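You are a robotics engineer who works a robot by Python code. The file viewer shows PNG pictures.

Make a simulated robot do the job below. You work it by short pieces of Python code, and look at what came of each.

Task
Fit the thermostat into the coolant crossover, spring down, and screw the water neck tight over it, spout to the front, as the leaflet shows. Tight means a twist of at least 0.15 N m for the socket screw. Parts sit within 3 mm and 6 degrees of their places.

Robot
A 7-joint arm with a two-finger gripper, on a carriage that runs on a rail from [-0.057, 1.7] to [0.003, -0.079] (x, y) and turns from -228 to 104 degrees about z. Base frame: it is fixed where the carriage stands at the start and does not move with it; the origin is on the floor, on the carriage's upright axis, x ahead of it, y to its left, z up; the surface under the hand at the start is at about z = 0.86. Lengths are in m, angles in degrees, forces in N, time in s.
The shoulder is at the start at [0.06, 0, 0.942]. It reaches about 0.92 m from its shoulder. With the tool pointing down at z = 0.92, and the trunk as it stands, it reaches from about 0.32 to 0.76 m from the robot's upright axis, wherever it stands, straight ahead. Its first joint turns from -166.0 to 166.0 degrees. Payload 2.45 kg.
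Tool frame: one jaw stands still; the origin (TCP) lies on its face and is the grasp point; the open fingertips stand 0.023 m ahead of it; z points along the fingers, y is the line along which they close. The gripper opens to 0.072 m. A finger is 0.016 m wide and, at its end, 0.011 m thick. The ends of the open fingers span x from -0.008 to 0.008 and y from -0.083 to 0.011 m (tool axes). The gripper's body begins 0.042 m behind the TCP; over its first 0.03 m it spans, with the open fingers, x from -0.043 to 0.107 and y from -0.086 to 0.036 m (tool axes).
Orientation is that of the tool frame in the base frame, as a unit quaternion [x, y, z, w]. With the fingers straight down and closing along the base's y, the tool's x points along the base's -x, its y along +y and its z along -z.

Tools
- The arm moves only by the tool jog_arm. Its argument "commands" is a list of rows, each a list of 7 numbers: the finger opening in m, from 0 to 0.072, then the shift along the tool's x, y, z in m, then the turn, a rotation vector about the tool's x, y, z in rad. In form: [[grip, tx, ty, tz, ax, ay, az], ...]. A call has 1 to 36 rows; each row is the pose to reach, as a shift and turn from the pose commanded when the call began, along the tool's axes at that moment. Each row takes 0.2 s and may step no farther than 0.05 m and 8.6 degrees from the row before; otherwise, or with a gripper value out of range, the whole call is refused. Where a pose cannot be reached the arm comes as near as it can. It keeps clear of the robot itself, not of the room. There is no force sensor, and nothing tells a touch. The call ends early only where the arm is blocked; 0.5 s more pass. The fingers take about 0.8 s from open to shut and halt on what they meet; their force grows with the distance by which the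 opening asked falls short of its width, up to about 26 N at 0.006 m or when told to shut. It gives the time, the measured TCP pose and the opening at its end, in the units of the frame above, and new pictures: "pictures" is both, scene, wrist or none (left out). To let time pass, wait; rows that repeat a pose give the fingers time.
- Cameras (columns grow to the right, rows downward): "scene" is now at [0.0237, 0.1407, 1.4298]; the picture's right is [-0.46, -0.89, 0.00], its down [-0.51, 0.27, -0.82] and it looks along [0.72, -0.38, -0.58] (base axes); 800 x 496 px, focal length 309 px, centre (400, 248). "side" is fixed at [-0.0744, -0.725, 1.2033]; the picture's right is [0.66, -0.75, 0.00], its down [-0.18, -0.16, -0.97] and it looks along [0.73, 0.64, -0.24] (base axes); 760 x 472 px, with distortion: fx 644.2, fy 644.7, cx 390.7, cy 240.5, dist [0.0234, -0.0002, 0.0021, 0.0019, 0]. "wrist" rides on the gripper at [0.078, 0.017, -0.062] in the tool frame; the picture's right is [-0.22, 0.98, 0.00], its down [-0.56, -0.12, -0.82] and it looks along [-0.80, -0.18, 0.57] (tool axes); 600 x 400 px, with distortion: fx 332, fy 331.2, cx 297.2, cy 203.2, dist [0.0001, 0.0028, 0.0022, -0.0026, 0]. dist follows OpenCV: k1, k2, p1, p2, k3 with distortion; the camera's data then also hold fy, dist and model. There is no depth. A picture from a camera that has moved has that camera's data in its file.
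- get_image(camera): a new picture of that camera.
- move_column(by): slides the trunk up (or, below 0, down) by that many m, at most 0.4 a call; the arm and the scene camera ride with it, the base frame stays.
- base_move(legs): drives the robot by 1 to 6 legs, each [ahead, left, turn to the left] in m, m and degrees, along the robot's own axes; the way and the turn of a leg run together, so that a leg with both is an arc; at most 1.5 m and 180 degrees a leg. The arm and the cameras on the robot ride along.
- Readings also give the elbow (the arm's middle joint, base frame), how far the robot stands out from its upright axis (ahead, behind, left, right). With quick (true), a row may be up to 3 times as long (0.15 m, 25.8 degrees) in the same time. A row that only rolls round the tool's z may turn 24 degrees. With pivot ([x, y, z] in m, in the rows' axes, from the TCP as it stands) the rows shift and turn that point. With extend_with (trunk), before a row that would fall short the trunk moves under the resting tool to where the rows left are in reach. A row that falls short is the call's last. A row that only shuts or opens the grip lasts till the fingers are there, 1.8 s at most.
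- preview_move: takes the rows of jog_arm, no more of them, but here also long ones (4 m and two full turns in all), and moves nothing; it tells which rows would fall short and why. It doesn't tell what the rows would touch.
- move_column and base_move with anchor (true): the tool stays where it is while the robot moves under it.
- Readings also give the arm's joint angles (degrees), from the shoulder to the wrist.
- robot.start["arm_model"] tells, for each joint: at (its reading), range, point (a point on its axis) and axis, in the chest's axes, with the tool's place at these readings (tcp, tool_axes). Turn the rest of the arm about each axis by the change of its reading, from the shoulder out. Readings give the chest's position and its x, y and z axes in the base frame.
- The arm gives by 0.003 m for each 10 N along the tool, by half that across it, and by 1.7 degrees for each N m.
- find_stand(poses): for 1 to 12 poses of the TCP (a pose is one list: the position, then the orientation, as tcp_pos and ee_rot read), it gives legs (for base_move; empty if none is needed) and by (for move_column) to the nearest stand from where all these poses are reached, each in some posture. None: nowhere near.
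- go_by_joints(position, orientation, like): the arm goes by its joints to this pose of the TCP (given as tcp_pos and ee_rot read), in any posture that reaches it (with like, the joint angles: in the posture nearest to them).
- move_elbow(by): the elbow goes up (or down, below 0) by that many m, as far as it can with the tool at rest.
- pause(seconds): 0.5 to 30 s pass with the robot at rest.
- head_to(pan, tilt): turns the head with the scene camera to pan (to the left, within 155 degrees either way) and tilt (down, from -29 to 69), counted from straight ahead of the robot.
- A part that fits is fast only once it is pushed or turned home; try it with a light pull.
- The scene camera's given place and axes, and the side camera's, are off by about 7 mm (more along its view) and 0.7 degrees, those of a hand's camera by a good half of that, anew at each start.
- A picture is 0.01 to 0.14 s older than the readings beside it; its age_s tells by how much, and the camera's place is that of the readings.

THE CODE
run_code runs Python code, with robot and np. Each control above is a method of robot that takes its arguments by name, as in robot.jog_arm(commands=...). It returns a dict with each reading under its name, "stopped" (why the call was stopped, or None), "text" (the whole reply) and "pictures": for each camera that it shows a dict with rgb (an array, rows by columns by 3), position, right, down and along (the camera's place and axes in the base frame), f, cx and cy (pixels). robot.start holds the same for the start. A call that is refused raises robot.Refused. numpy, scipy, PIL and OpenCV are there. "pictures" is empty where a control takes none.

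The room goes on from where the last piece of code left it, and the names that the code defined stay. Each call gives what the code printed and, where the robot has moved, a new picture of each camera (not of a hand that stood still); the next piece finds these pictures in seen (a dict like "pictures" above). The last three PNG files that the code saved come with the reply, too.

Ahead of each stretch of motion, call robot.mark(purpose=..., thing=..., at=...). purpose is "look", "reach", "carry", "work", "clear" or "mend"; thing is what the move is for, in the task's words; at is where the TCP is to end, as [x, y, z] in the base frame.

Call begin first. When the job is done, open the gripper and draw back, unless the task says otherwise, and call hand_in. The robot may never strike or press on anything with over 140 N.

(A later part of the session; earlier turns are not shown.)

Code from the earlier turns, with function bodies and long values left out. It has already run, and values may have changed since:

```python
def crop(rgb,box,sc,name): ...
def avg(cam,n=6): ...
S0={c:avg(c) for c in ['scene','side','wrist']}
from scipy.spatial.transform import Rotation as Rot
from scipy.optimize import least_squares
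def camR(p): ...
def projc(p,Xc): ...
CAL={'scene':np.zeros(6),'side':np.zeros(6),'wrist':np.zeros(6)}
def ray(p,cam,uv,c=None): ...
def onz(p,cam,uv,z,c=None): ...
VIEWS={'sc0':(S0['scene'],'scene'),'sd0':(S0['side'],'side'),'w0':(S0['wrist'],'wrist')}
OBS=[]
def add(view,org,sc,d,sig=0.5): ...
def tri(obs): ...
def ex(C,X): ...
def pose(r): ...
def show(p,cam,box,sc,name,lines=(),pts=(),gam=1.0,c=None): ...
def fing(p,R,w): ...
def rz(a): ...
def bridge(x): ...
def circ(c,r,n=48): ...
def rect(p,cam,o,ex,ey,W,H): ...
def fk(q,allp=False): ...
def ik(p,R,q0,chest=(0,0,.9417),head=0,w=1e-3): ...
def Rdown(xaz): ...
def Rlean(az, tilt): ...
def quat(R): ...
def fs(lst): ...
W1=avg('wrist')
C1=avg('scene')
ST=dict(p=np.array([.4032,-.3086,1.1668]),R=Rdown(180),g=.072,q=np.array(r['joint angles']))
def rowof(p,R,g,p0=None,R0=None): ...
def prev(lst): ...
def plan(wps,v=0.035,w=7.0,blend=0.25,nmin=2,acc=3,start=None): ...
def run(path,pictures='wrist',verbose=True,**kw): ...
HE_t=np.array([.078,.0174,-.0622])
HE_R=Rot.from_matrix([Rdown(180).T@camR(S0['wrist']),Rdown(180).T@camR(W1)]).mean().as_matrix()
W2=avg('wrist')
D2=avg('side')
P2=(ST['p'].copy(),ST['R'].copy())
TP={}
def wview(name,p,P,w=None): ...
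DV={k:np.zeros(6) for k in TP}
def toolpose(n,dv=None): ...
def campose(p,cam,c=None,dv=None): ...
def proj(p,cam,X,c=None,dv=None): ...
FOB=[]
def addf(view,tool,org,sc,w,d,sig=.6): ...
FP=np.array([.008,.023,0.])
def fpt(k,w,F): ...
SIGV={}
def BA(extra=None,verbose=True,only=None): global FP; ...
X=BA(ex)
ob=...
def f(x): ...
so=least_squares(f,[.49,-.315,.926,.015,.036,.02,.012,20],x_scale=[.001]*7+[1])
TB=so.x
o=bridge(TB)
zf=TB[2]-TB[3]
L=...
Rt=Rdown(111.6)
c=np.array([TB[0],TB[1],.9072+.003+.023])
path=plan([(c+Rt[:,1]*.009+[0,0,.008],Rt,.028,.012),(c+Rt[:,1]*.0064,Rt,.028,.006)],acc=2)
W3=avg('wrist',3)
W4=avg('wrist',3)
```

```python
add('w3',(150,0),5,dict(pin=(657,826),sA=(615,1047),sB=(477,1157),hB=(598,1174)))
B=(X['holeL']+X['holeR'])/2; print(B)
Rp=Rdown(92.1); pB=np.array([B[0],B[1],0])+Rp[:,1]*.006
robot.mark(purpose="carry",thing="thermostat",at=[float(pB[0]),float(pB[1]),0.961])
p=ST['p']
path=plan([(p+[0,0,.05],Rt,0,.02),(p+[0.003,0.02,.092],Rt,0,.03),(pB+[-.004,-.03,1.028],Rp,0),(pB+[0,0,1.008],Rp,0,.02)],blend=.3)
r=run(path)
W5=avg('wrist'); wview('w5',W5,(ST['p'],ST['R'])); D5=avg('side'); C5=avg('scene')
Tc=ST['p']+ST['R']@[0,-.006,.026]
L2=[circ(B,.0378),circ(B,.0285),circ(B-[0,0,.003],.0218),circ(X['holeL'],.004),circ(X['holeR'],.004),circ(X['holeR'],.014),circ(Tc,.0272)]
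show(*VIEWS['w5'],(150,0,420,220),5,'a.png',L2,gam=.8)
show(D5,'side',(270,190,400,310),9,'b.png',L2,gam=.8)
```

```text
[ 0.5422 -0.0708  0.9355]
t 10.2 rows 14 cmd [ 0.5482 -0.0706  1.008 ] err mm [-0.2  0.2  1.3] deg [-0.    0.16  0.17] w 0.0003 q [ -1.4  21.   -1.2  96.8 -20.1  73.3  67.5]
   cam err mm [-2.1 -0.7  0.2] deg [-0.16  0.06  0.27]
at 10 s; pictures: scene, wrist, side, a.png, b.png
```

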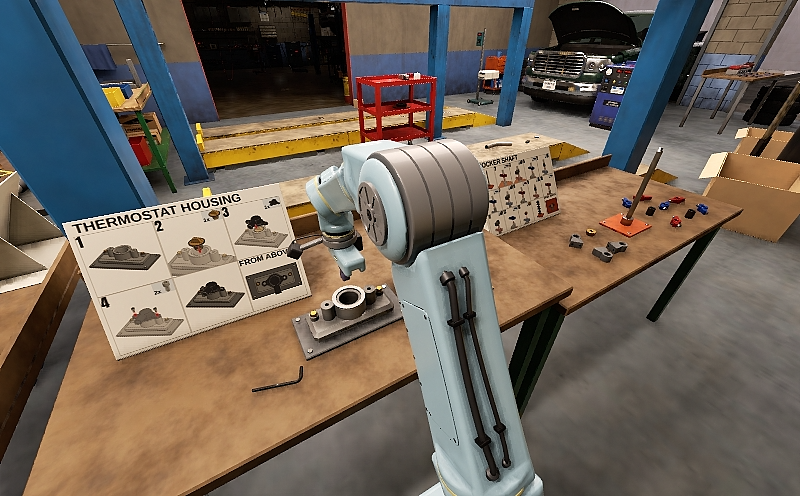

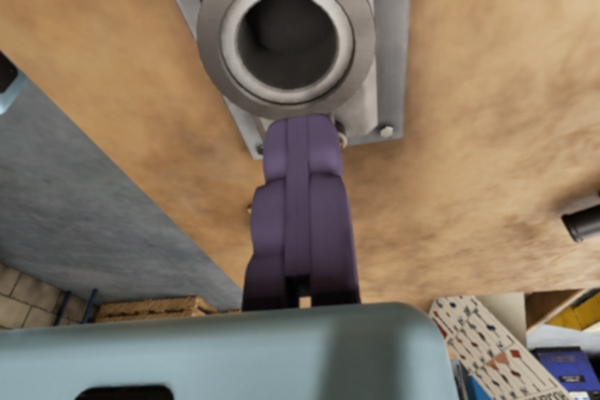

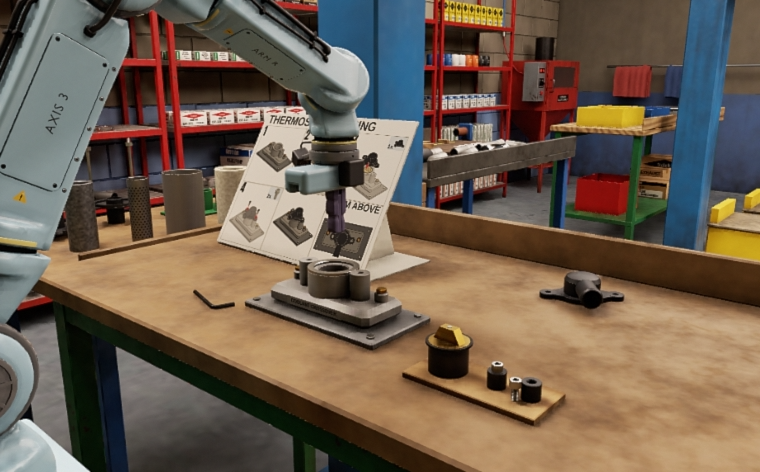

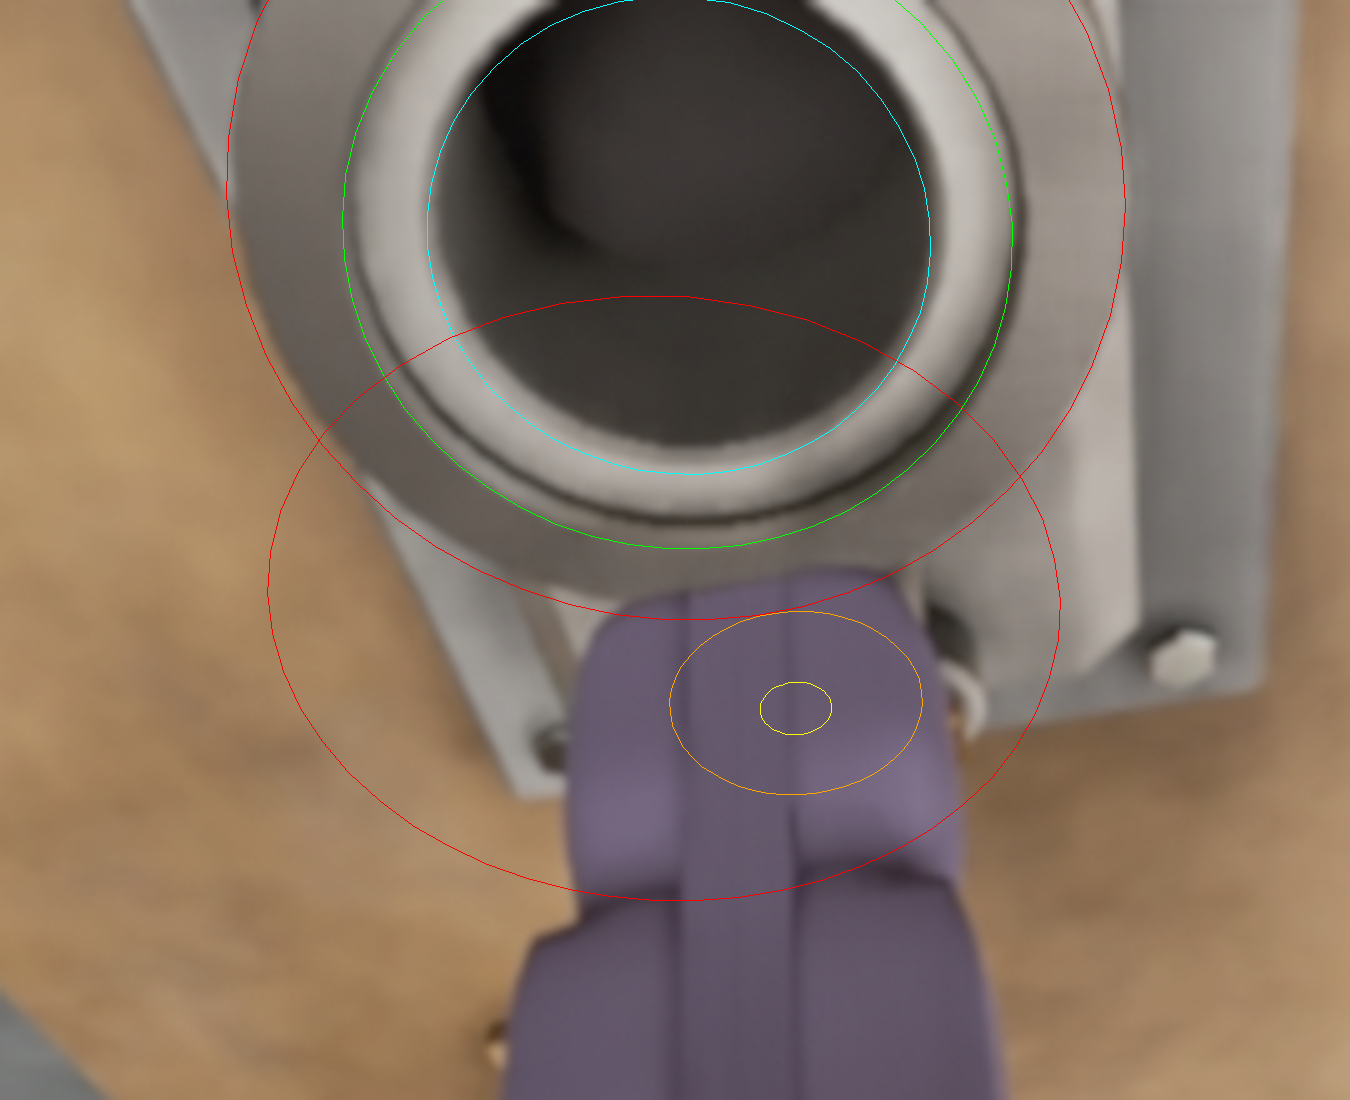

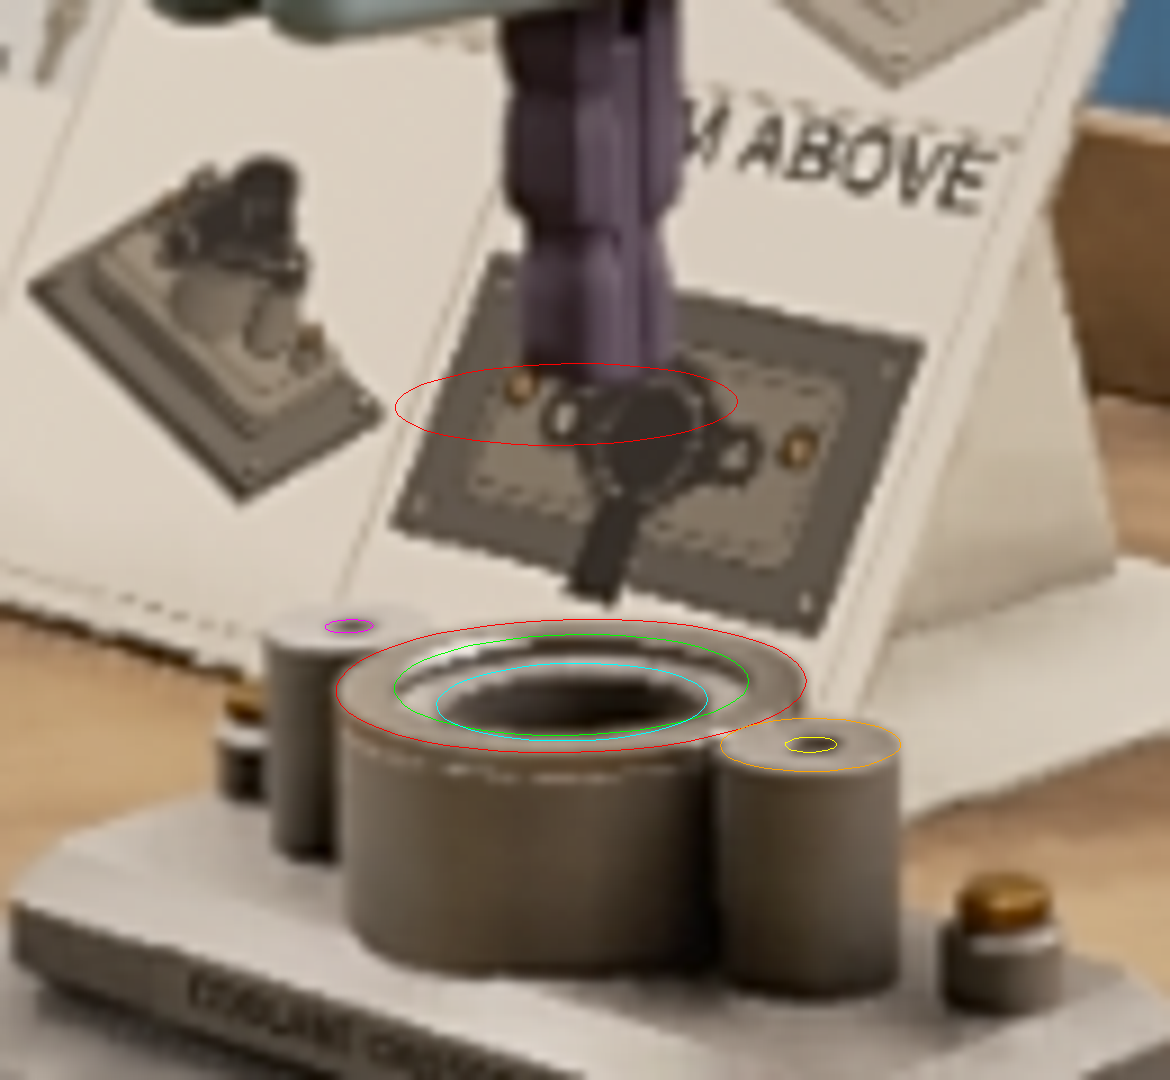

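```python
show(D5,'side',(400,310,580,430),8,'a.png',L,gam=.8)
show(D2,'side',(400,310,580,430),8,'b.png',gam=.8)
print(r['text'])
```

```text
time_s: 10.2
tcp_pos: [0.548, -0.0704, 1.0093]
ee_rot: [0.693, 0.721, -0.001, -0.001]
width: 0.0003
joint angles: [-1.4, 21.0, -1.2, 96.8, -20.1, 73.3, 67.5]
elbow: [0.2436, -0.0702, 1.308]
joints allow a turn about the tool's z of: [220.0, -270.0]
trunk travel left (down, up): [-0.425, 0.165]
robot x, y, heading: [0.0014, -0.0742, -0.4]
stands out: [0.602, 0.228, 1.989, 0.219]
chest position: [0.0033, -0.0749, 0.9423]
chest axes: [[1.0, 0.0, 0.0001], [0.0, 1.0, 0.0], [-0.0001, 0.0, 1.0]]
head pan, tilt: [-27.7, 35.2]
at 10 s; pictures: a.png, b.png
```

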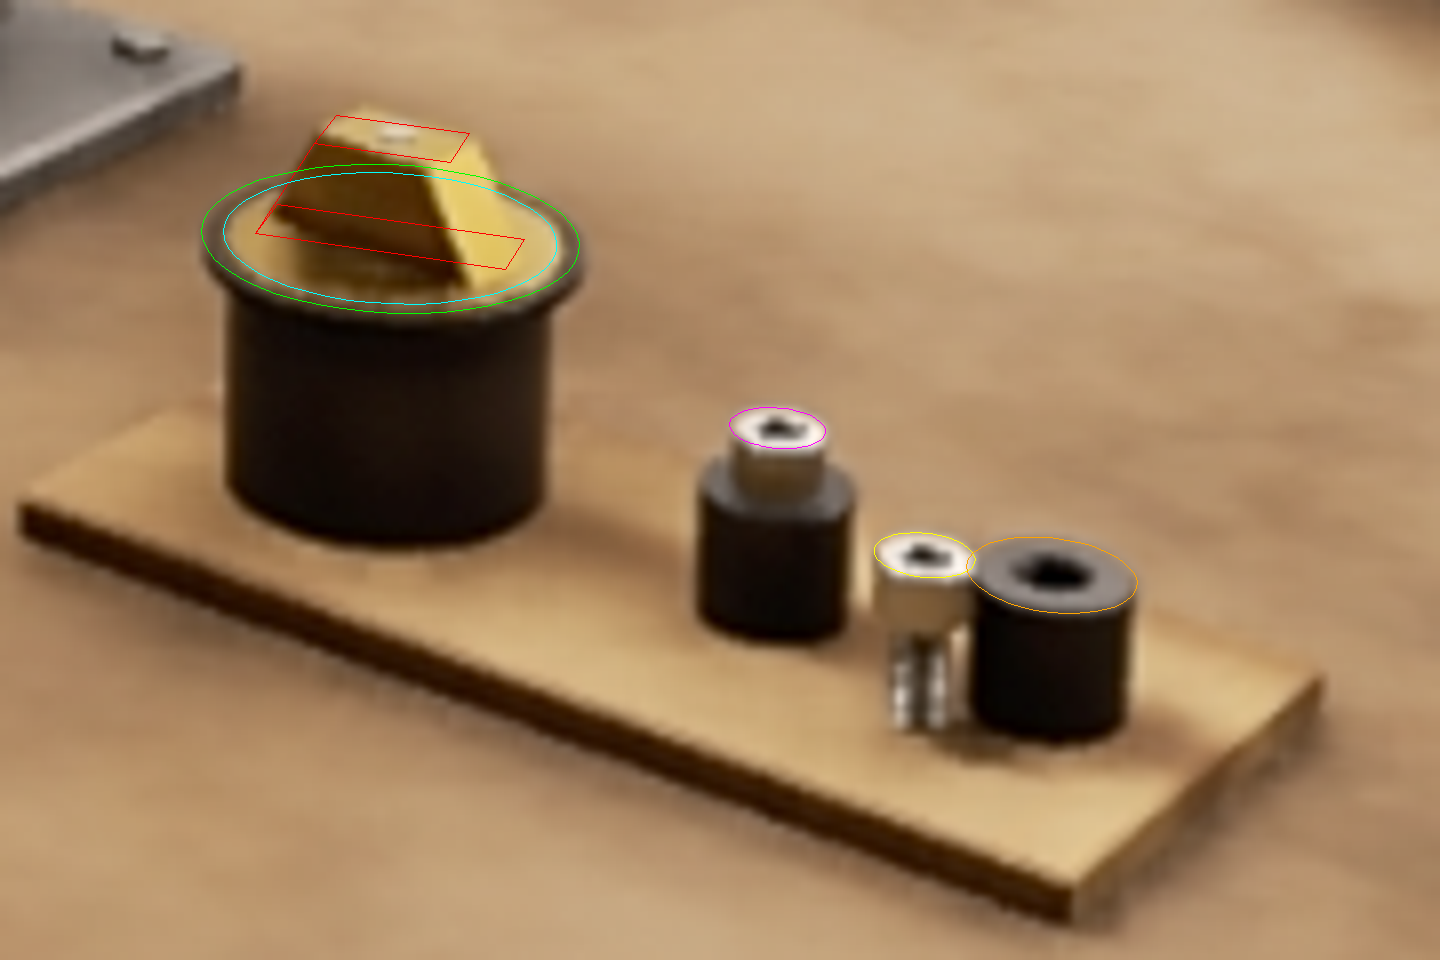

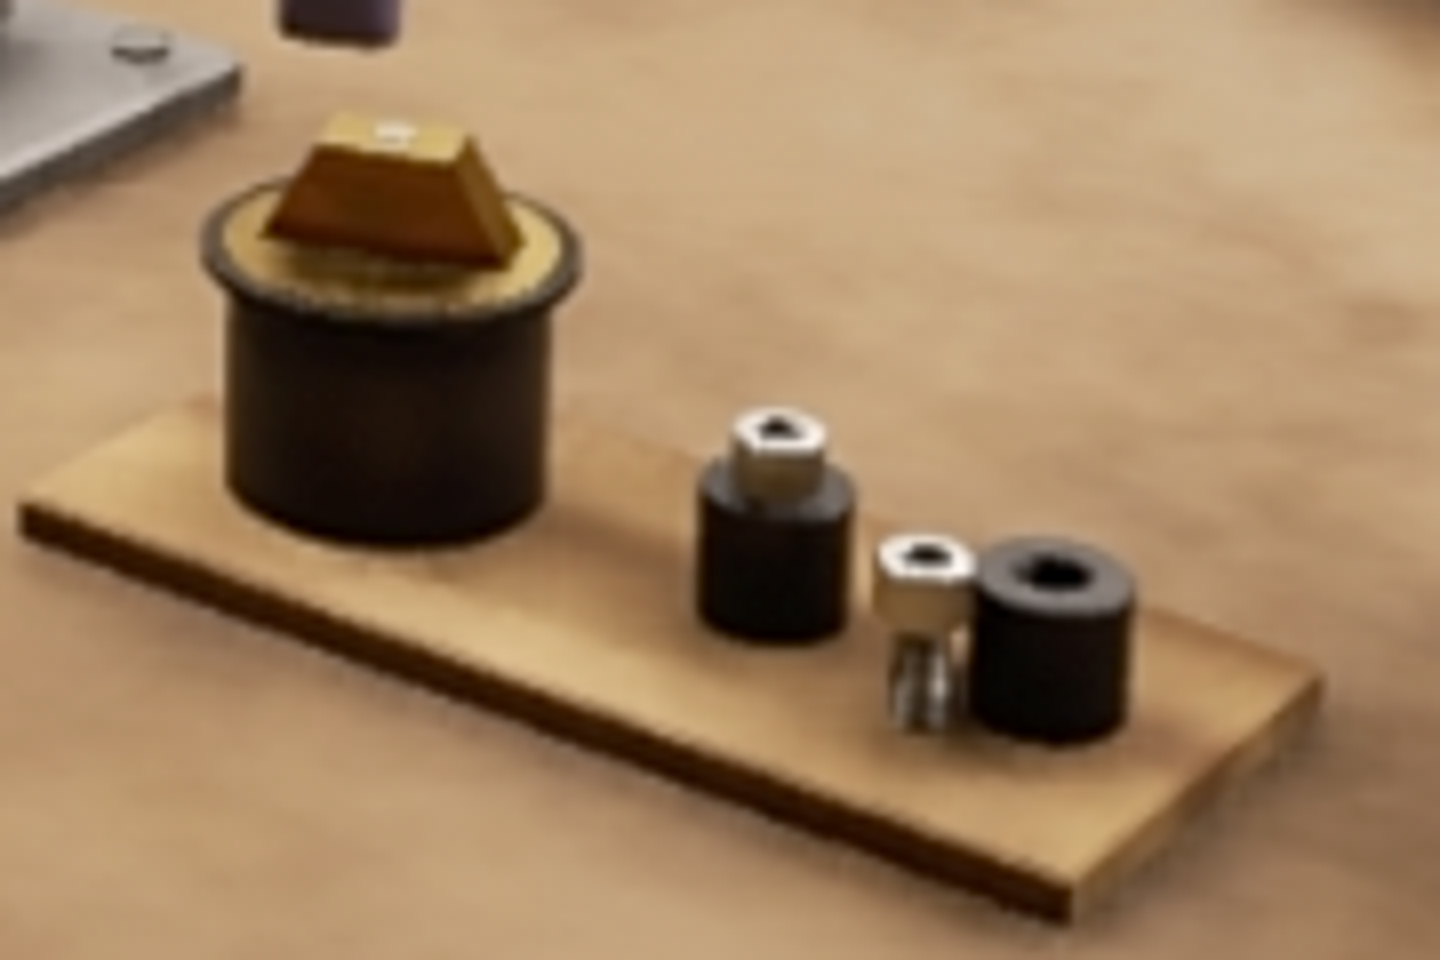

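```python
from scipy.ndimage import map_coordinates
def fitcirc(view,c,r,d=0.002,sign=0,arcs=None,chan=None,fixr=False,n=72,it=2,up=None,ret=False):
    p,cam=VIEWS[view] if isinstance(view,str) else view
    img=p['rgb'].astype(float); g=img.mean(2) if chan is None else img@np.array(chan,float)
    c=np.array(c,float)
    A=np.linspace(0,360,n,endpoint=False) if arcs is None else np.concatenate([np.linspace(a,b,max(4,int(n*(b-a)/360))) for a,b in arcs])
    A=np.radians(A); U=np.c_[np.cos(A),np.sin(A),0*A]
    for k in range(it):
        s_=np.linspace(-d,d,41); pts=[];wt=[]
        for u in U:
            uv=proj(p,cam,c+np.outer(r+s_,u))
            if uv.min()<1 or uv[:,0].max()>g.shape[1]-1 or uv[:,1].max()>g.shape[0]-1: continue
            v=map_coordinates(g,[uv[:,1]-.5,uv[:,0]-.5],order=3,mode='nearest',prefilter=False)
            dv=np.gradient(v); dv=np.abs(dv) if sign==0 else sign*dv
            i=np.argmax(dv[1:-1])+1
            if dv[i]<=0 or i in(1,39): continue
            m=dv>0.6*dv[i]; lo=i;hi=i
            while lo>0 and m[lo-1]: lo-=1
            while hi<40 and m[hi+1]: hi+=1
            ww=dv[lo:hi+1]-0.6*dv[i]
            pts.append((c+(r+(s_[lo:hi+1]@ww)/ww.sum())*u)[:2])
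        pts=np.array(pts)
        so=least_squares(lambda x:np.r_[np.linalg.norm(pts-x[:2],axis=1)-x[2],(x[2]-r)*(100 if fixr else 0)]*1e3,[c[0],c[1],r],loss='cauchy',f_scale=.2,x_scale=.001)
        c[:2]=so.x[:2]; r=so.x[2]
    rms=np.median(np.abs(so.fun[:-1]))
    return c,r,round(rms,3),len(pts)
print([np.round(a[0],4).tolist()+[round(np.degrees(np.arctan2(a[1][1,0],a[1][0,0])),1)] for a in path])
for v in ['w0','w1','w5']:
    print(v,'inner',fitcirc(v,B-[0,0,.004],.0218,d=.003,sign=1),'outer',fitcirc(v,B,.0378,d=.002))
print(fitcirc('w0',X['holeL'],.014),fitcirc('w0',X['holeR'],.014),fitcirc('w1',X['holeR'],.014))
ob2=[('sd0',(400,310),8,dict(bfl=(272,214),bfr=(469,287),tfl=(320,134),tfr=(426,167),tbr=(474,143),tbl=(362,106)))]
def f(x):
    o=bridge(np.r_[x[:2],TB[2:7],x[2]]); r=[]
    for v,org,sc,d in ob2:
        for k,uv in d.items(): r+=list(proj(*VIEWS[v],o[k])[0]-(np.array(org)+np.array(uv)/sc))
    return np.array(r)
so=least_squares(f,[.49,-.317,0],x_scale=[.001,.001,1]); print(so.x,so.fun)
```

```text
[[0.4967, -0.3146, 0.9396, np.float64(111.6)], [0.4967, -0.3146, 0.9525, np.float64(111.6)], [0.4968, -0.3143, 0.9719, np.float64(111.6)], [0.4976, -0.3089, 0.9941, np.float64(111.6)], [0.4999, -0.295, 1.017, np.float64(111.2)], [0.5057, -0.2685, 1.0253, np.float64(109.0)], [0.5132, -0.2358, 1.026, np.float64(105.7)], [0.5207, -0.203, 1.0265, np.float64(102.4)], [0.5282, -0.1701, 1.027, np.float64(99.1)], [0.5357, -0.1373, 1.0275, np.float64(95.8)], [0.5425, -0.1068, 1.0264, np.float64(92.9)], [0.546, -0.0866, 1.0185, np.float64(92.1)], [0.5474, -0.0759, 1.0115, np.float64(92.1)], [0.5482, -0.0706, 1.008, np.float64(92.1)]]
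w0 inner (array([ 0.5422, -0.0708,  0.9315]), np.float64(0.021956803913023442), np.float64(0.099), 72) outer (array([ 0.5422, -0.0706,  0.9355]), np.float64(0.037810181151715576), np.float64(0.282), 70)
w1 inner (array([ 0.5424, -0.0709,  0.9315]), np.float64(0.021842239251154916), np.float64(0.085), 47) outer (array([ 0.5423, -0.071 ,  0.9355]), np.float64(0.03763639826513831), np.float64(0.126), 40)
w5 inner (array([ 0.5433, -0.0687,  0.9315]), np.float64(0.02179886932175762), np.float64(0.171), 55) outer (array([ 0.5429, -0.0696,  0.9355]), np.float64(0.03755058691637253), np.float64(0.063), 43)
(array([ 0.5406, -0.0186,  0.9355]), np.float64(0.014215840092193741), np.float64(0.133), 72) (array([ 0.544 , -0.1226,  0.9355]), np.float64(0.014315428129006588), np.float64(0.116), 72) (array([ 0.5439, -0.1226,  0.9355]), np.float64(0.014384093387147972), np.float64(0.125), 72)
[ 0.4911 -0.3173 -1.7024] [-0.3986 -0.1651  0.2215 -0.4094 -0.4631 -0.3582 -0.0169  0.1096  0.1557  0.3447  0.4961  0.4743]
at 10 s; pictures: none, as the robot has not moved
```

```python
def addv(view,name,c,sig=.4):
    global OBS
    OBS=[o for o in OBS if not(o[0]==view and o[1]==name)]
    OBS.append((view,name,proj(*VIEWS[view],c)[0],sig))
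for v in ['w0','w1','w5']:
    addv(v,'bore',fitcirc(v,B,.0378,d=.002)[0],.5); addv(v,'lip',fitcirc(v,B-[0,0,.004],.0218,d=.003,sign=1)[0],.4)
add('w5',(150,0),5,dict(bBR=(1183,655),cBR=(1263,686),cFR=(518,797)),sig=.7)
def ex2(C,X):
    m=(X['holeL']+X['holeR'])/2
    return ex(C,X)+list((X['bore']-m)/.0002)+list((X['lip']-m)[:2]/.0002)
X=BA(ex2,only=['bore','lip','holeL','holeR','sA','sB','hB','pin','bBR','cBR','cFR','dome','nL','spout'])
```

```text
cost 23.925126307225604 123
scene [-0.0005 -0.0022 -0.0027  0.0061  0.001   0.0061] [0.0034 0.0031 0.0027 0.0036 0.0041 0.0031]
side [ 0.0006  0.0007 -0.0026 -0.0031 -0.0007 -0.0044] [0.0017 0.002  0.0021 0.0026 0.0022 0.0019]
wrist [-0.0005 -0.001   0.0007  0.0024 -0.0022  0.0027] [0.0005 0.0003 0.0006 0.0021 0.002  0.002 ]
F [0.0075 0.0228 0.0009] [0.0001 0.0005 0.0002]
w0 [-0.1  0.2  0.1] [ 0.   -0.03  0.02]
w1 [ 0.  -0.1 -0. ] [-0.01  0.    0.02]
w2 [-0.   0.1 -0.1] [ 0.02  0.01 -0.04]
w3 [ 0.1 -0.1 -0. ] [ 0.05  0.01 -0.01]
w4 [ 0.  0. -0.] [ 0. -0.  0.]
w5 [-0.  -0.1  0. ] [-0.03 -0.    0.04]
bBR [ 0.5978 -0.1841  0.8726] [0.6 0.6 1. ] [('sd0', [0.1, -0.1]), ('sc0', [-0.9, 0.3]), ('w0', [-0.2, -0.1]), ('w1', [0.2, 0.0]), ('w5', [-0.0, 0.5])]
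bore [ 0.5429 -0.07    0.9348] [0.5 0.5 0.9] [('w0', [-0.1, 0.1]), ('w1', [0.1, 0.1]), ('w5', [0.0, -0.4])]
cBR [ 0.6116 -0.1965  0.8682] [0.7 0.7 1.1] [('sd0', [0.2, -0.5]), ('w0', [-0.3, -0.0]), ('w1', [0.1, -0.1]), ('w5', [-0.2, -0.5])]
cFR [ 0.4837 -0.2016  0.8675] [0.8 0.9 1. ] [('sd0', [-0.4, -0.0]), ('sc0', [0.3, 0.4]), ('w5', [0.7, 0.2])]
dome [ 0.8575 -0.3077  0.8969] [2.8 1.5 1.8] [('sd0', [-0.1, 0.1]), ('sc0', [0.0, -0.4])]
hB [ 0.4947 -0.4233  0.8884] [0.4 0.8 0.9] [('sd0', [-0.2, 0.3]), ('w0', [-0.0, 0.1]), ('w1', [0.1, 0.2]), ('w2', [-0.1, 0.2]), ('w3', [0.0, -0.1])]
holeL [ 0.5412 -0.0178  0.9347] [0.6 0.7 0.9] [('sd0', [0.2, -0.1]), ('sc0', [-0.1, 0.0]), ('w0', [0.1, 0.2])]
holeR [ 0.5448 -0.1219  0.9347] [0.5 0.6 0.9] [('sd0', [0.0, 0.2]), ('sc0', [-0.0, 0.1]), ('w0', [0.2, 0.3]), ('w1', [-0.1, 0.1])]
lip [ 0.5431 -0.0698  0.9301] [0.4 0.5 0.9] [('w0', [0.0, -0.2]), ('w1', [-0.1, -0.2]), ('w5', [-0.1, 0.2])]
nL [ 0.8225 -0.2681  0.8704] [2.6 1.5 1.8] [('sd0', [0.0, -0.0]), ('sc0', [-0.0, 0.1])]
pin [ 0.491  -0.3169  0.9232] [0.3 0.5 0.8] [('sd0', [-0.2, 0.0]), ('sc0', [-0.3, 0.8]), ('w0', [0.1, -0.1]), ('w1', [-0.2, -0.3]), ('w2', [0.1, -0.1]), ('w3', [0.1, 0.3])]
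sA [ 0.4931 -0.3815  0.8968] [0.4 0.7 0.8] [('sd0', [-0.0, -0.2]), ('sc0', [0.1, -0.5]), ('w0', [-0.2, 0.2]), ('w1', [-0.2, 0.3]), ('w2', [0.0, -0.3]), ('w3', [-0.2, -0.2])]
sB [ 0.4794 -0.4129  0.8933] [0.4 0.7 0.8] [('sd0', [0.1, -0.0]), ('sc0', [0.3, -0.1]), ('w0', [-0.1, 0.1]), ('w1', [0.1, 0.1]), ('w2', [-0.1, -0.1]), ('w3', [0.0, -0.1])]
spout [ 0.7965 -0.353   0.8852] [2.5 1.4 1.7] [('sd0', [0.1, -0.1]), ('sc0', [-0.0, 0.2])]
at 10 s; pictures: none, as the robot has not moved
```

```python
Rt=Rdown(88.3); c=np.array([.4912,-.3172,.9072+.0015+.023])
robot.mark(purpose="mend",thing="thermostat",at=[float(v) for v in c+Rt[:,1]*.006])
path=plan([(c+Rt[:,1]*.011+[0.005,0.03,.055],Rt,.028),(c+Rt[:,1]*.011+[0,0,.022],Rt,.028,.02)],blend=.4)
r=run(path)
W6=avg('wrist'); wview('w6',W6,(ST['p'],ST['R']))
TB2=np.r_[.4912,-.3172,TB[2:7],-1.7]; o=bridge(TB2)
L=[[o[k] for k in ['bfl','bfr','bbr','bbl','bfl','tfl','tfr','tbr','tbl','tfl']],circ([TB2[0],TB2[1],zf],.0272),circ([TB2[0],TB2[1],zf],.024),circ(X['sA'],.0065),circ(X['sB'],.0065),circ(X['hB'],.011)]
show(*VIEWS['w6'],(170,0,400,240),5,'a.png',L,gam=.7)
show(*VIEWS['w6'],(170,0,400,240),5,'b.png',gam=.7)
```

```text
t 12.9 rows 11 cmd [ 0.5022 -0.3175  0.9537] err mm [-0.3  0.4 -0.5] deg [ 0.08 -0.08  0.08] w 0.028 q [ 23.   26.6  -8.3  98.4 -13.   65.1  40.7]
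   cam err mm [-2.  -0.2  1. ] deg [ 0.26 -0.02  0.15]
at 13 s; pictures: scene, wrist, side, a.png, b.png
```

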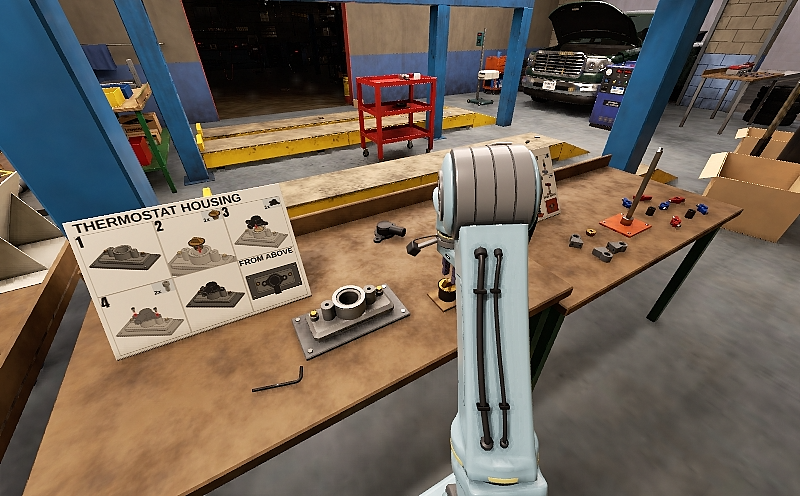

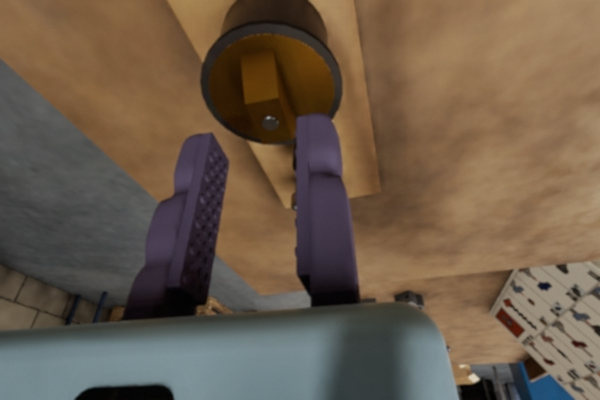

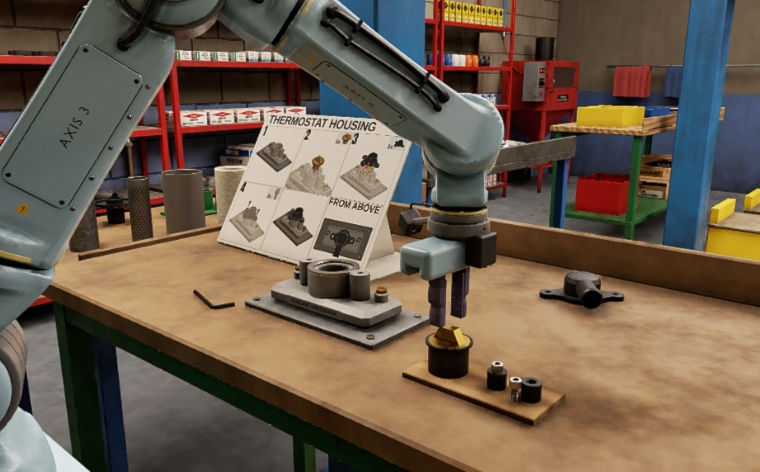

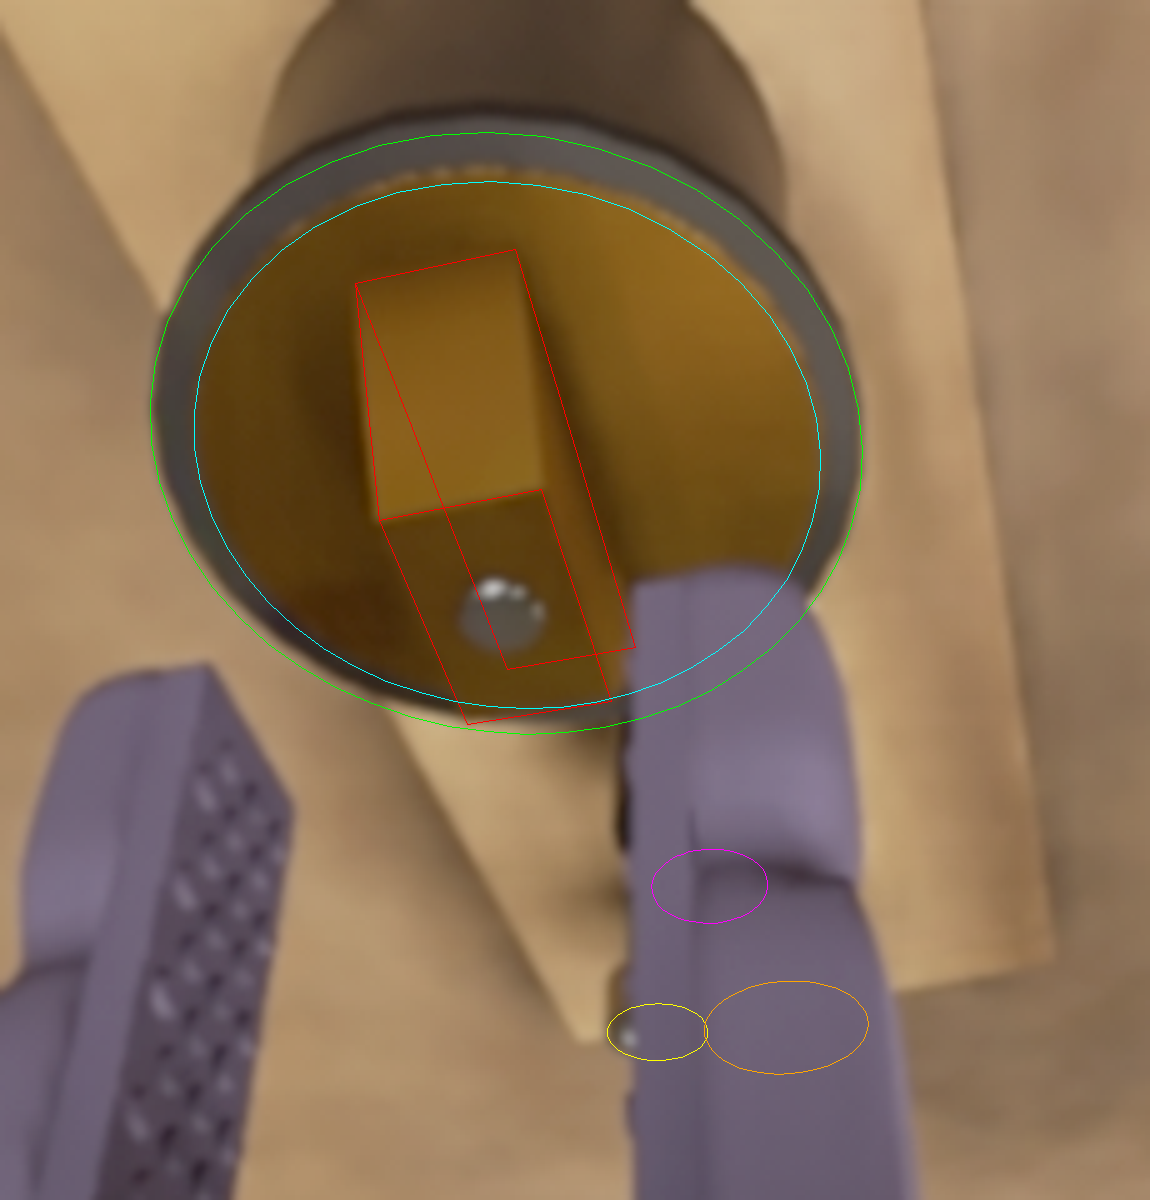

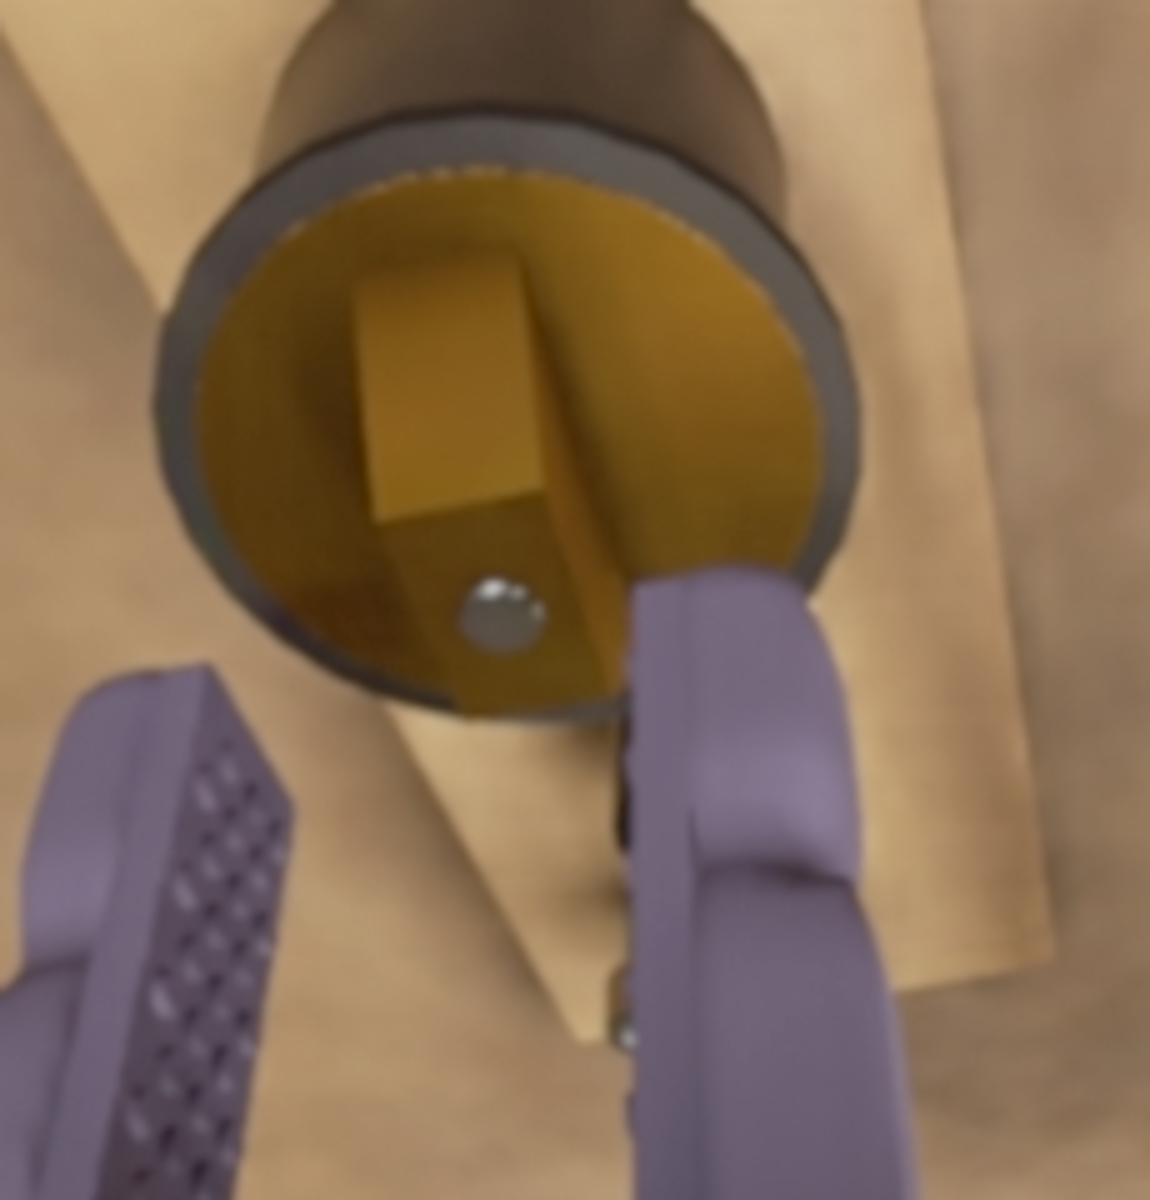

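```python
c=np.array([.4909,-.3169,.9072+.0015+.023])
path=plan([(c+Rt[:,1]*.0085+[0,0,.005],Rt,.028,.01),(c+Rt[:,1]*.0058,Rt,.028,.005)],acc=2)
r=run(path)
r=run([(ST['p'],Rt,0.0)])
W7=avg('wrist',3); wview('w7',W7,(ST['p'],ST['R']))
r=run(plan([(ST['p']+[0,0,.015],Rt,0,.005)],acc=2))
W8=avg('wrist',3); wview('w8',W8,(ST['p'],ST['R'])); D8=avg('side',3)
show(*VIEWS['w7'],(170,0,400,240),4,'a.png',gam=.7)
show(*VIEWS['w8'],(170,0,400,240),4,'b.png',gam=.7)
show(D8,'side',(400,270,520,400),8,'c.png',gam=.7)
```

```text
t 14.0 rows 4 cmd [ 0.4967 -0.3171  0.9317] err mm [ 0.7 -2.1  1.1] deg [ 0.16 -0.16  0.08] w 0.028 q [ 23.4  27.5  -8.3 101.1 -11.2  60.7  41.3]
   cam err mm [-1.6 -2.2  1.5] deg [ 0.24 -0.04  0.23]
t 14.8 rows 1 cmd [ 0.4967 -0.3171  0.9317] err mm [ 0.2 -0.8  0.2] deg [ 0.08 -0.08  0.08] w 0.011 q [ 23.4  27.5  -8.3 101.2 -11.1  60.5  41.3]
   cam err mm [-2.9 -1.1  1.1] deg [ 0.17 -0.1   0.24]
t 16.1 rows 5 cmd [ 0.4967 -0.3171  0.9467] err mm [-0.7 -0.3 -0.5] deg [ 0.08 -0.08  0.08] w 0.011 q [ 23.1  26.4  -8.5 100.2 -12.1  63.   40.8]
   cam err mm [-1.6  0.   0.6] deg [ 0.27 -0.04  0.28]
at 16 s; pictures: scene, wrist, side, a.png, b.png, c.png
```

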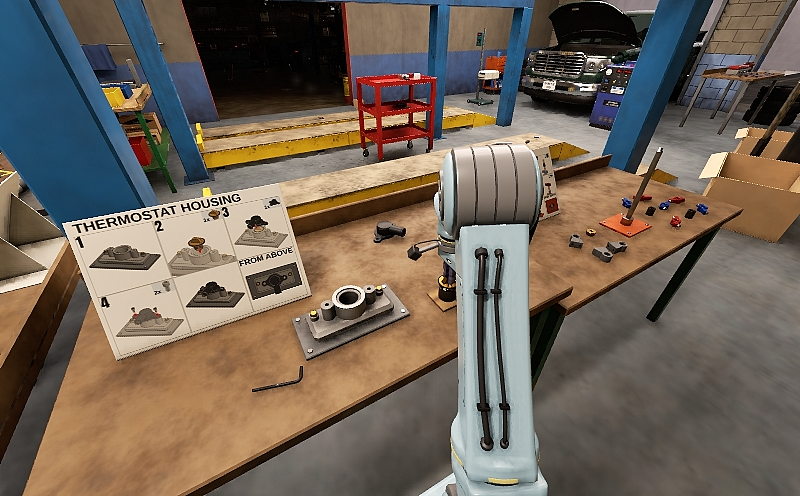

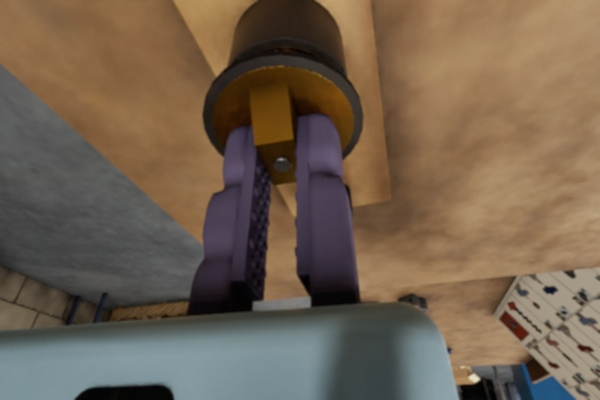

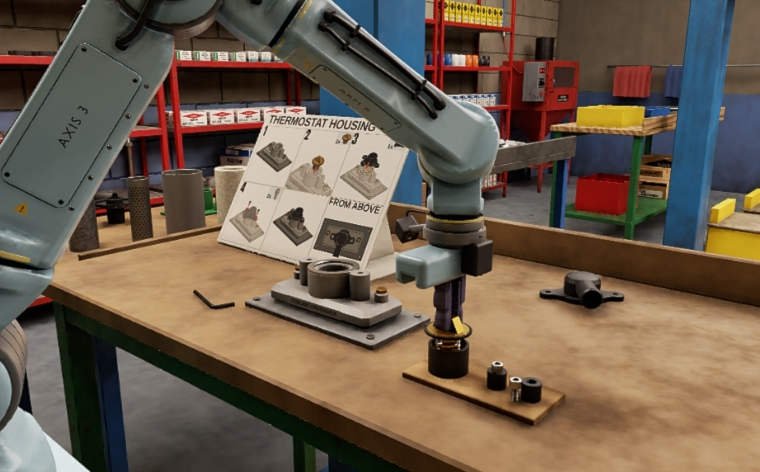

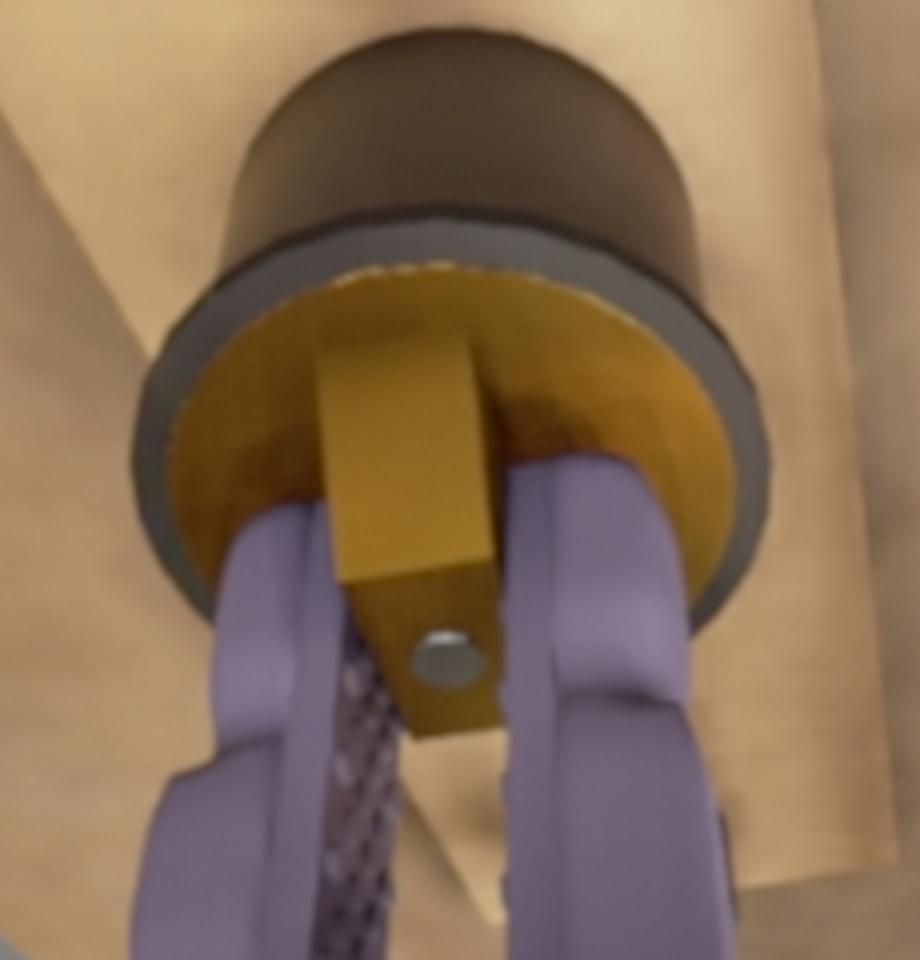

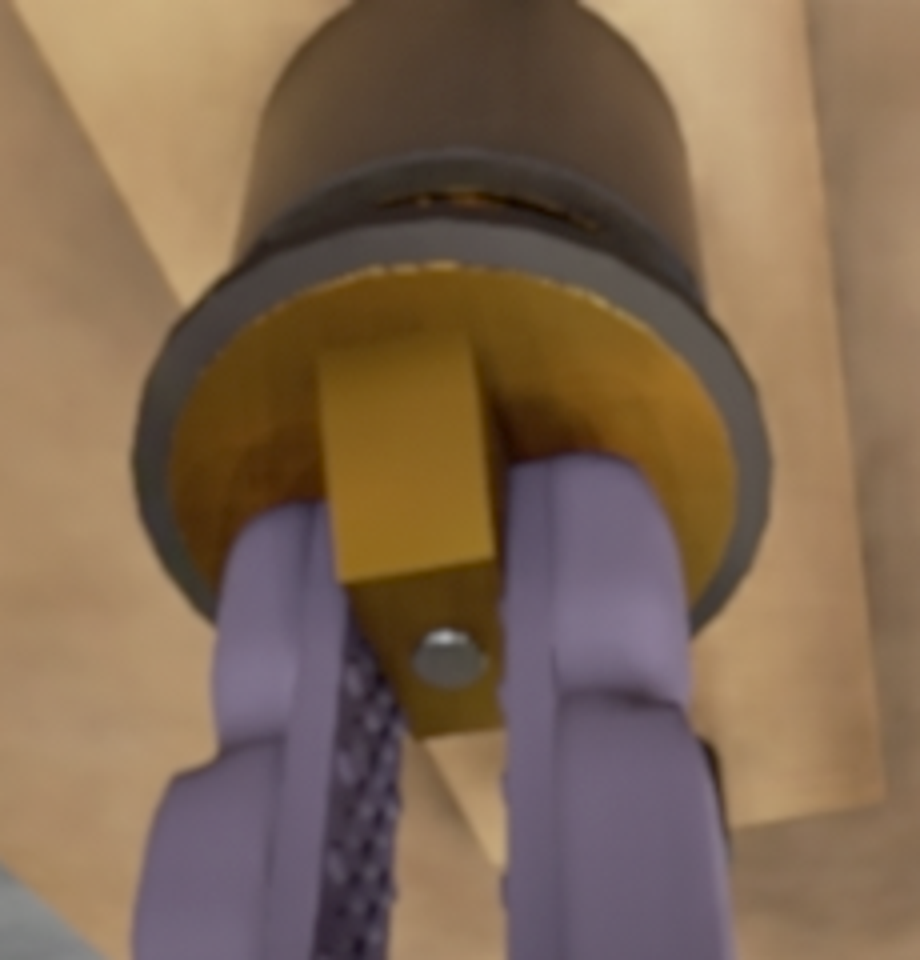

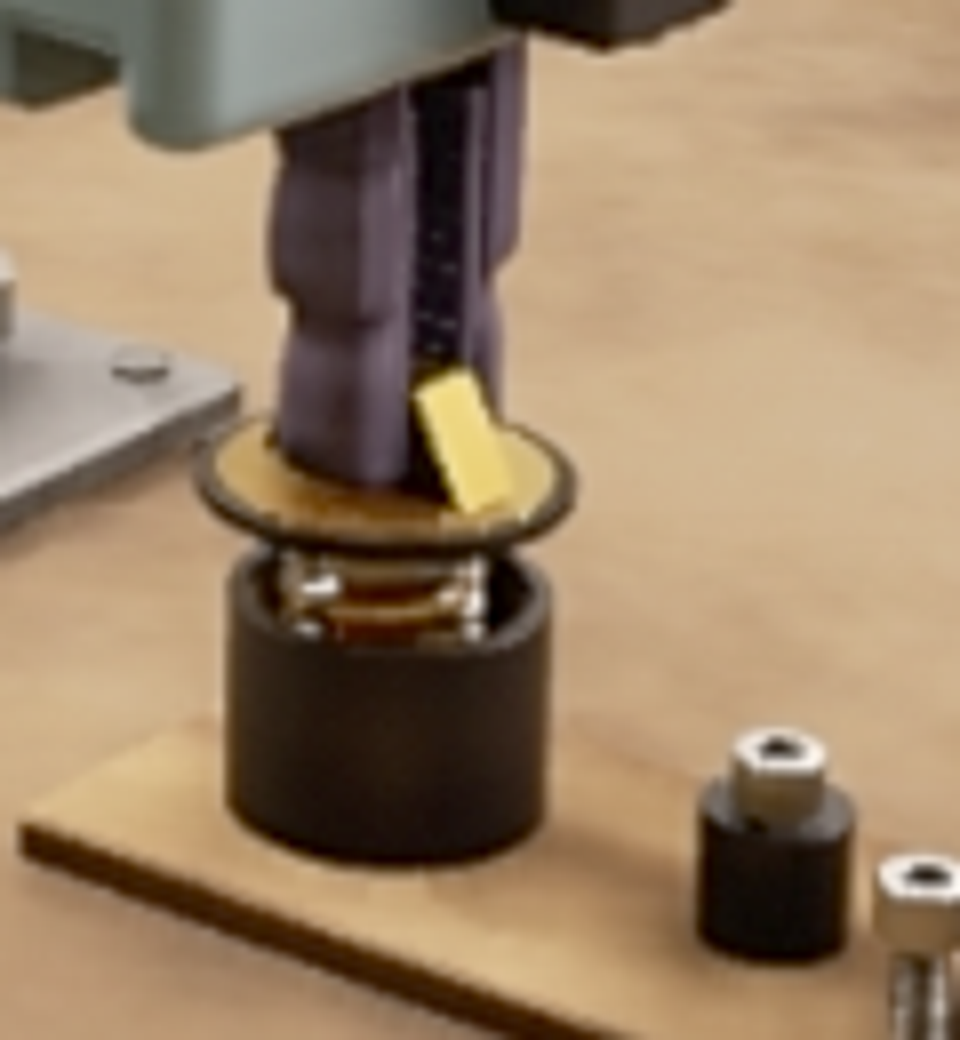

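```python
B=(X['holeL']+X['holeR'])/2
Rp=Rdown(92.0); pB=np.array([B[0],B[1],0])+Rp[:,1]*.0058
robot.mark(purpose="carry",thing="thermostat",at=[float(pB[0]),float(pB[1]),0.959])
r=run(plan([(ST['p']+[0,0,.04],Rt,0,.012)],acc=2))
D9=avg('side',3); show(D9,'side',(400,250,520,380),8,'a.png',gam=.7)
if r['width']>.009:
    p=ST['p']
    path=plan([(p+[0.004,0.02,.033],Rt,0,.02),(pB+[-.004,-.03,1.02],Rp,0,.028),(pB+[0,0,1.003],Rp,0,.015)],blend=.4)
    r=run(path)
    W10=avg('wrist'); wview('w10',W10,(ST['p'],ST['R'])); D10=avg('side')
    Tc=ST['p']+ST['R']@[0,-.0058,.0245]
    L2=[circ(B,.0378),circ(B,.0285),circ(B-[0,0,.0046],.0218),circ(X['holeL'],.004),circ(X['holeR'],.004),circ(X['holeR'],.014),circ(Tc,.0272)]
    show(*VIEWS['w10'],(150,0,420,220),5,'b.png',L2,gam=.8)
    show(D10,'side',(270,190,400,310),9,'c.png',L2,gam=.8)
```

```text
t 17.5 rows 5 cmd [ 0.4967 -0.3171  0.9867] err mm [-0.5  0.7 -0.7] deg [ 0.16 -0.16  0.08] w 0.011 q [ 22.6  23.8  -9.   96.8 -15.   70.3  39. ]
   cam err mm [-1.1  0.5 -0.3] deg [ 0.25 -0.11  0.28]
t 20.5 rows 14 cmd [ 0.5488 -0.0697  1.003 ] err mm [ 0.1 -0.8 -2.2] deg [ 0.33 -0.16 -0.06] w 0.011 q [ -1.   21.3  -0.8  97.6 -19.2  71.6  68.3]
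   cam err mm [-2.4 -0.6 -2. ] deg [ 0.37 -0.28 -0.02]
at 21 s; pictures: scene, wrist, side, a.png, b.png, c.png
```

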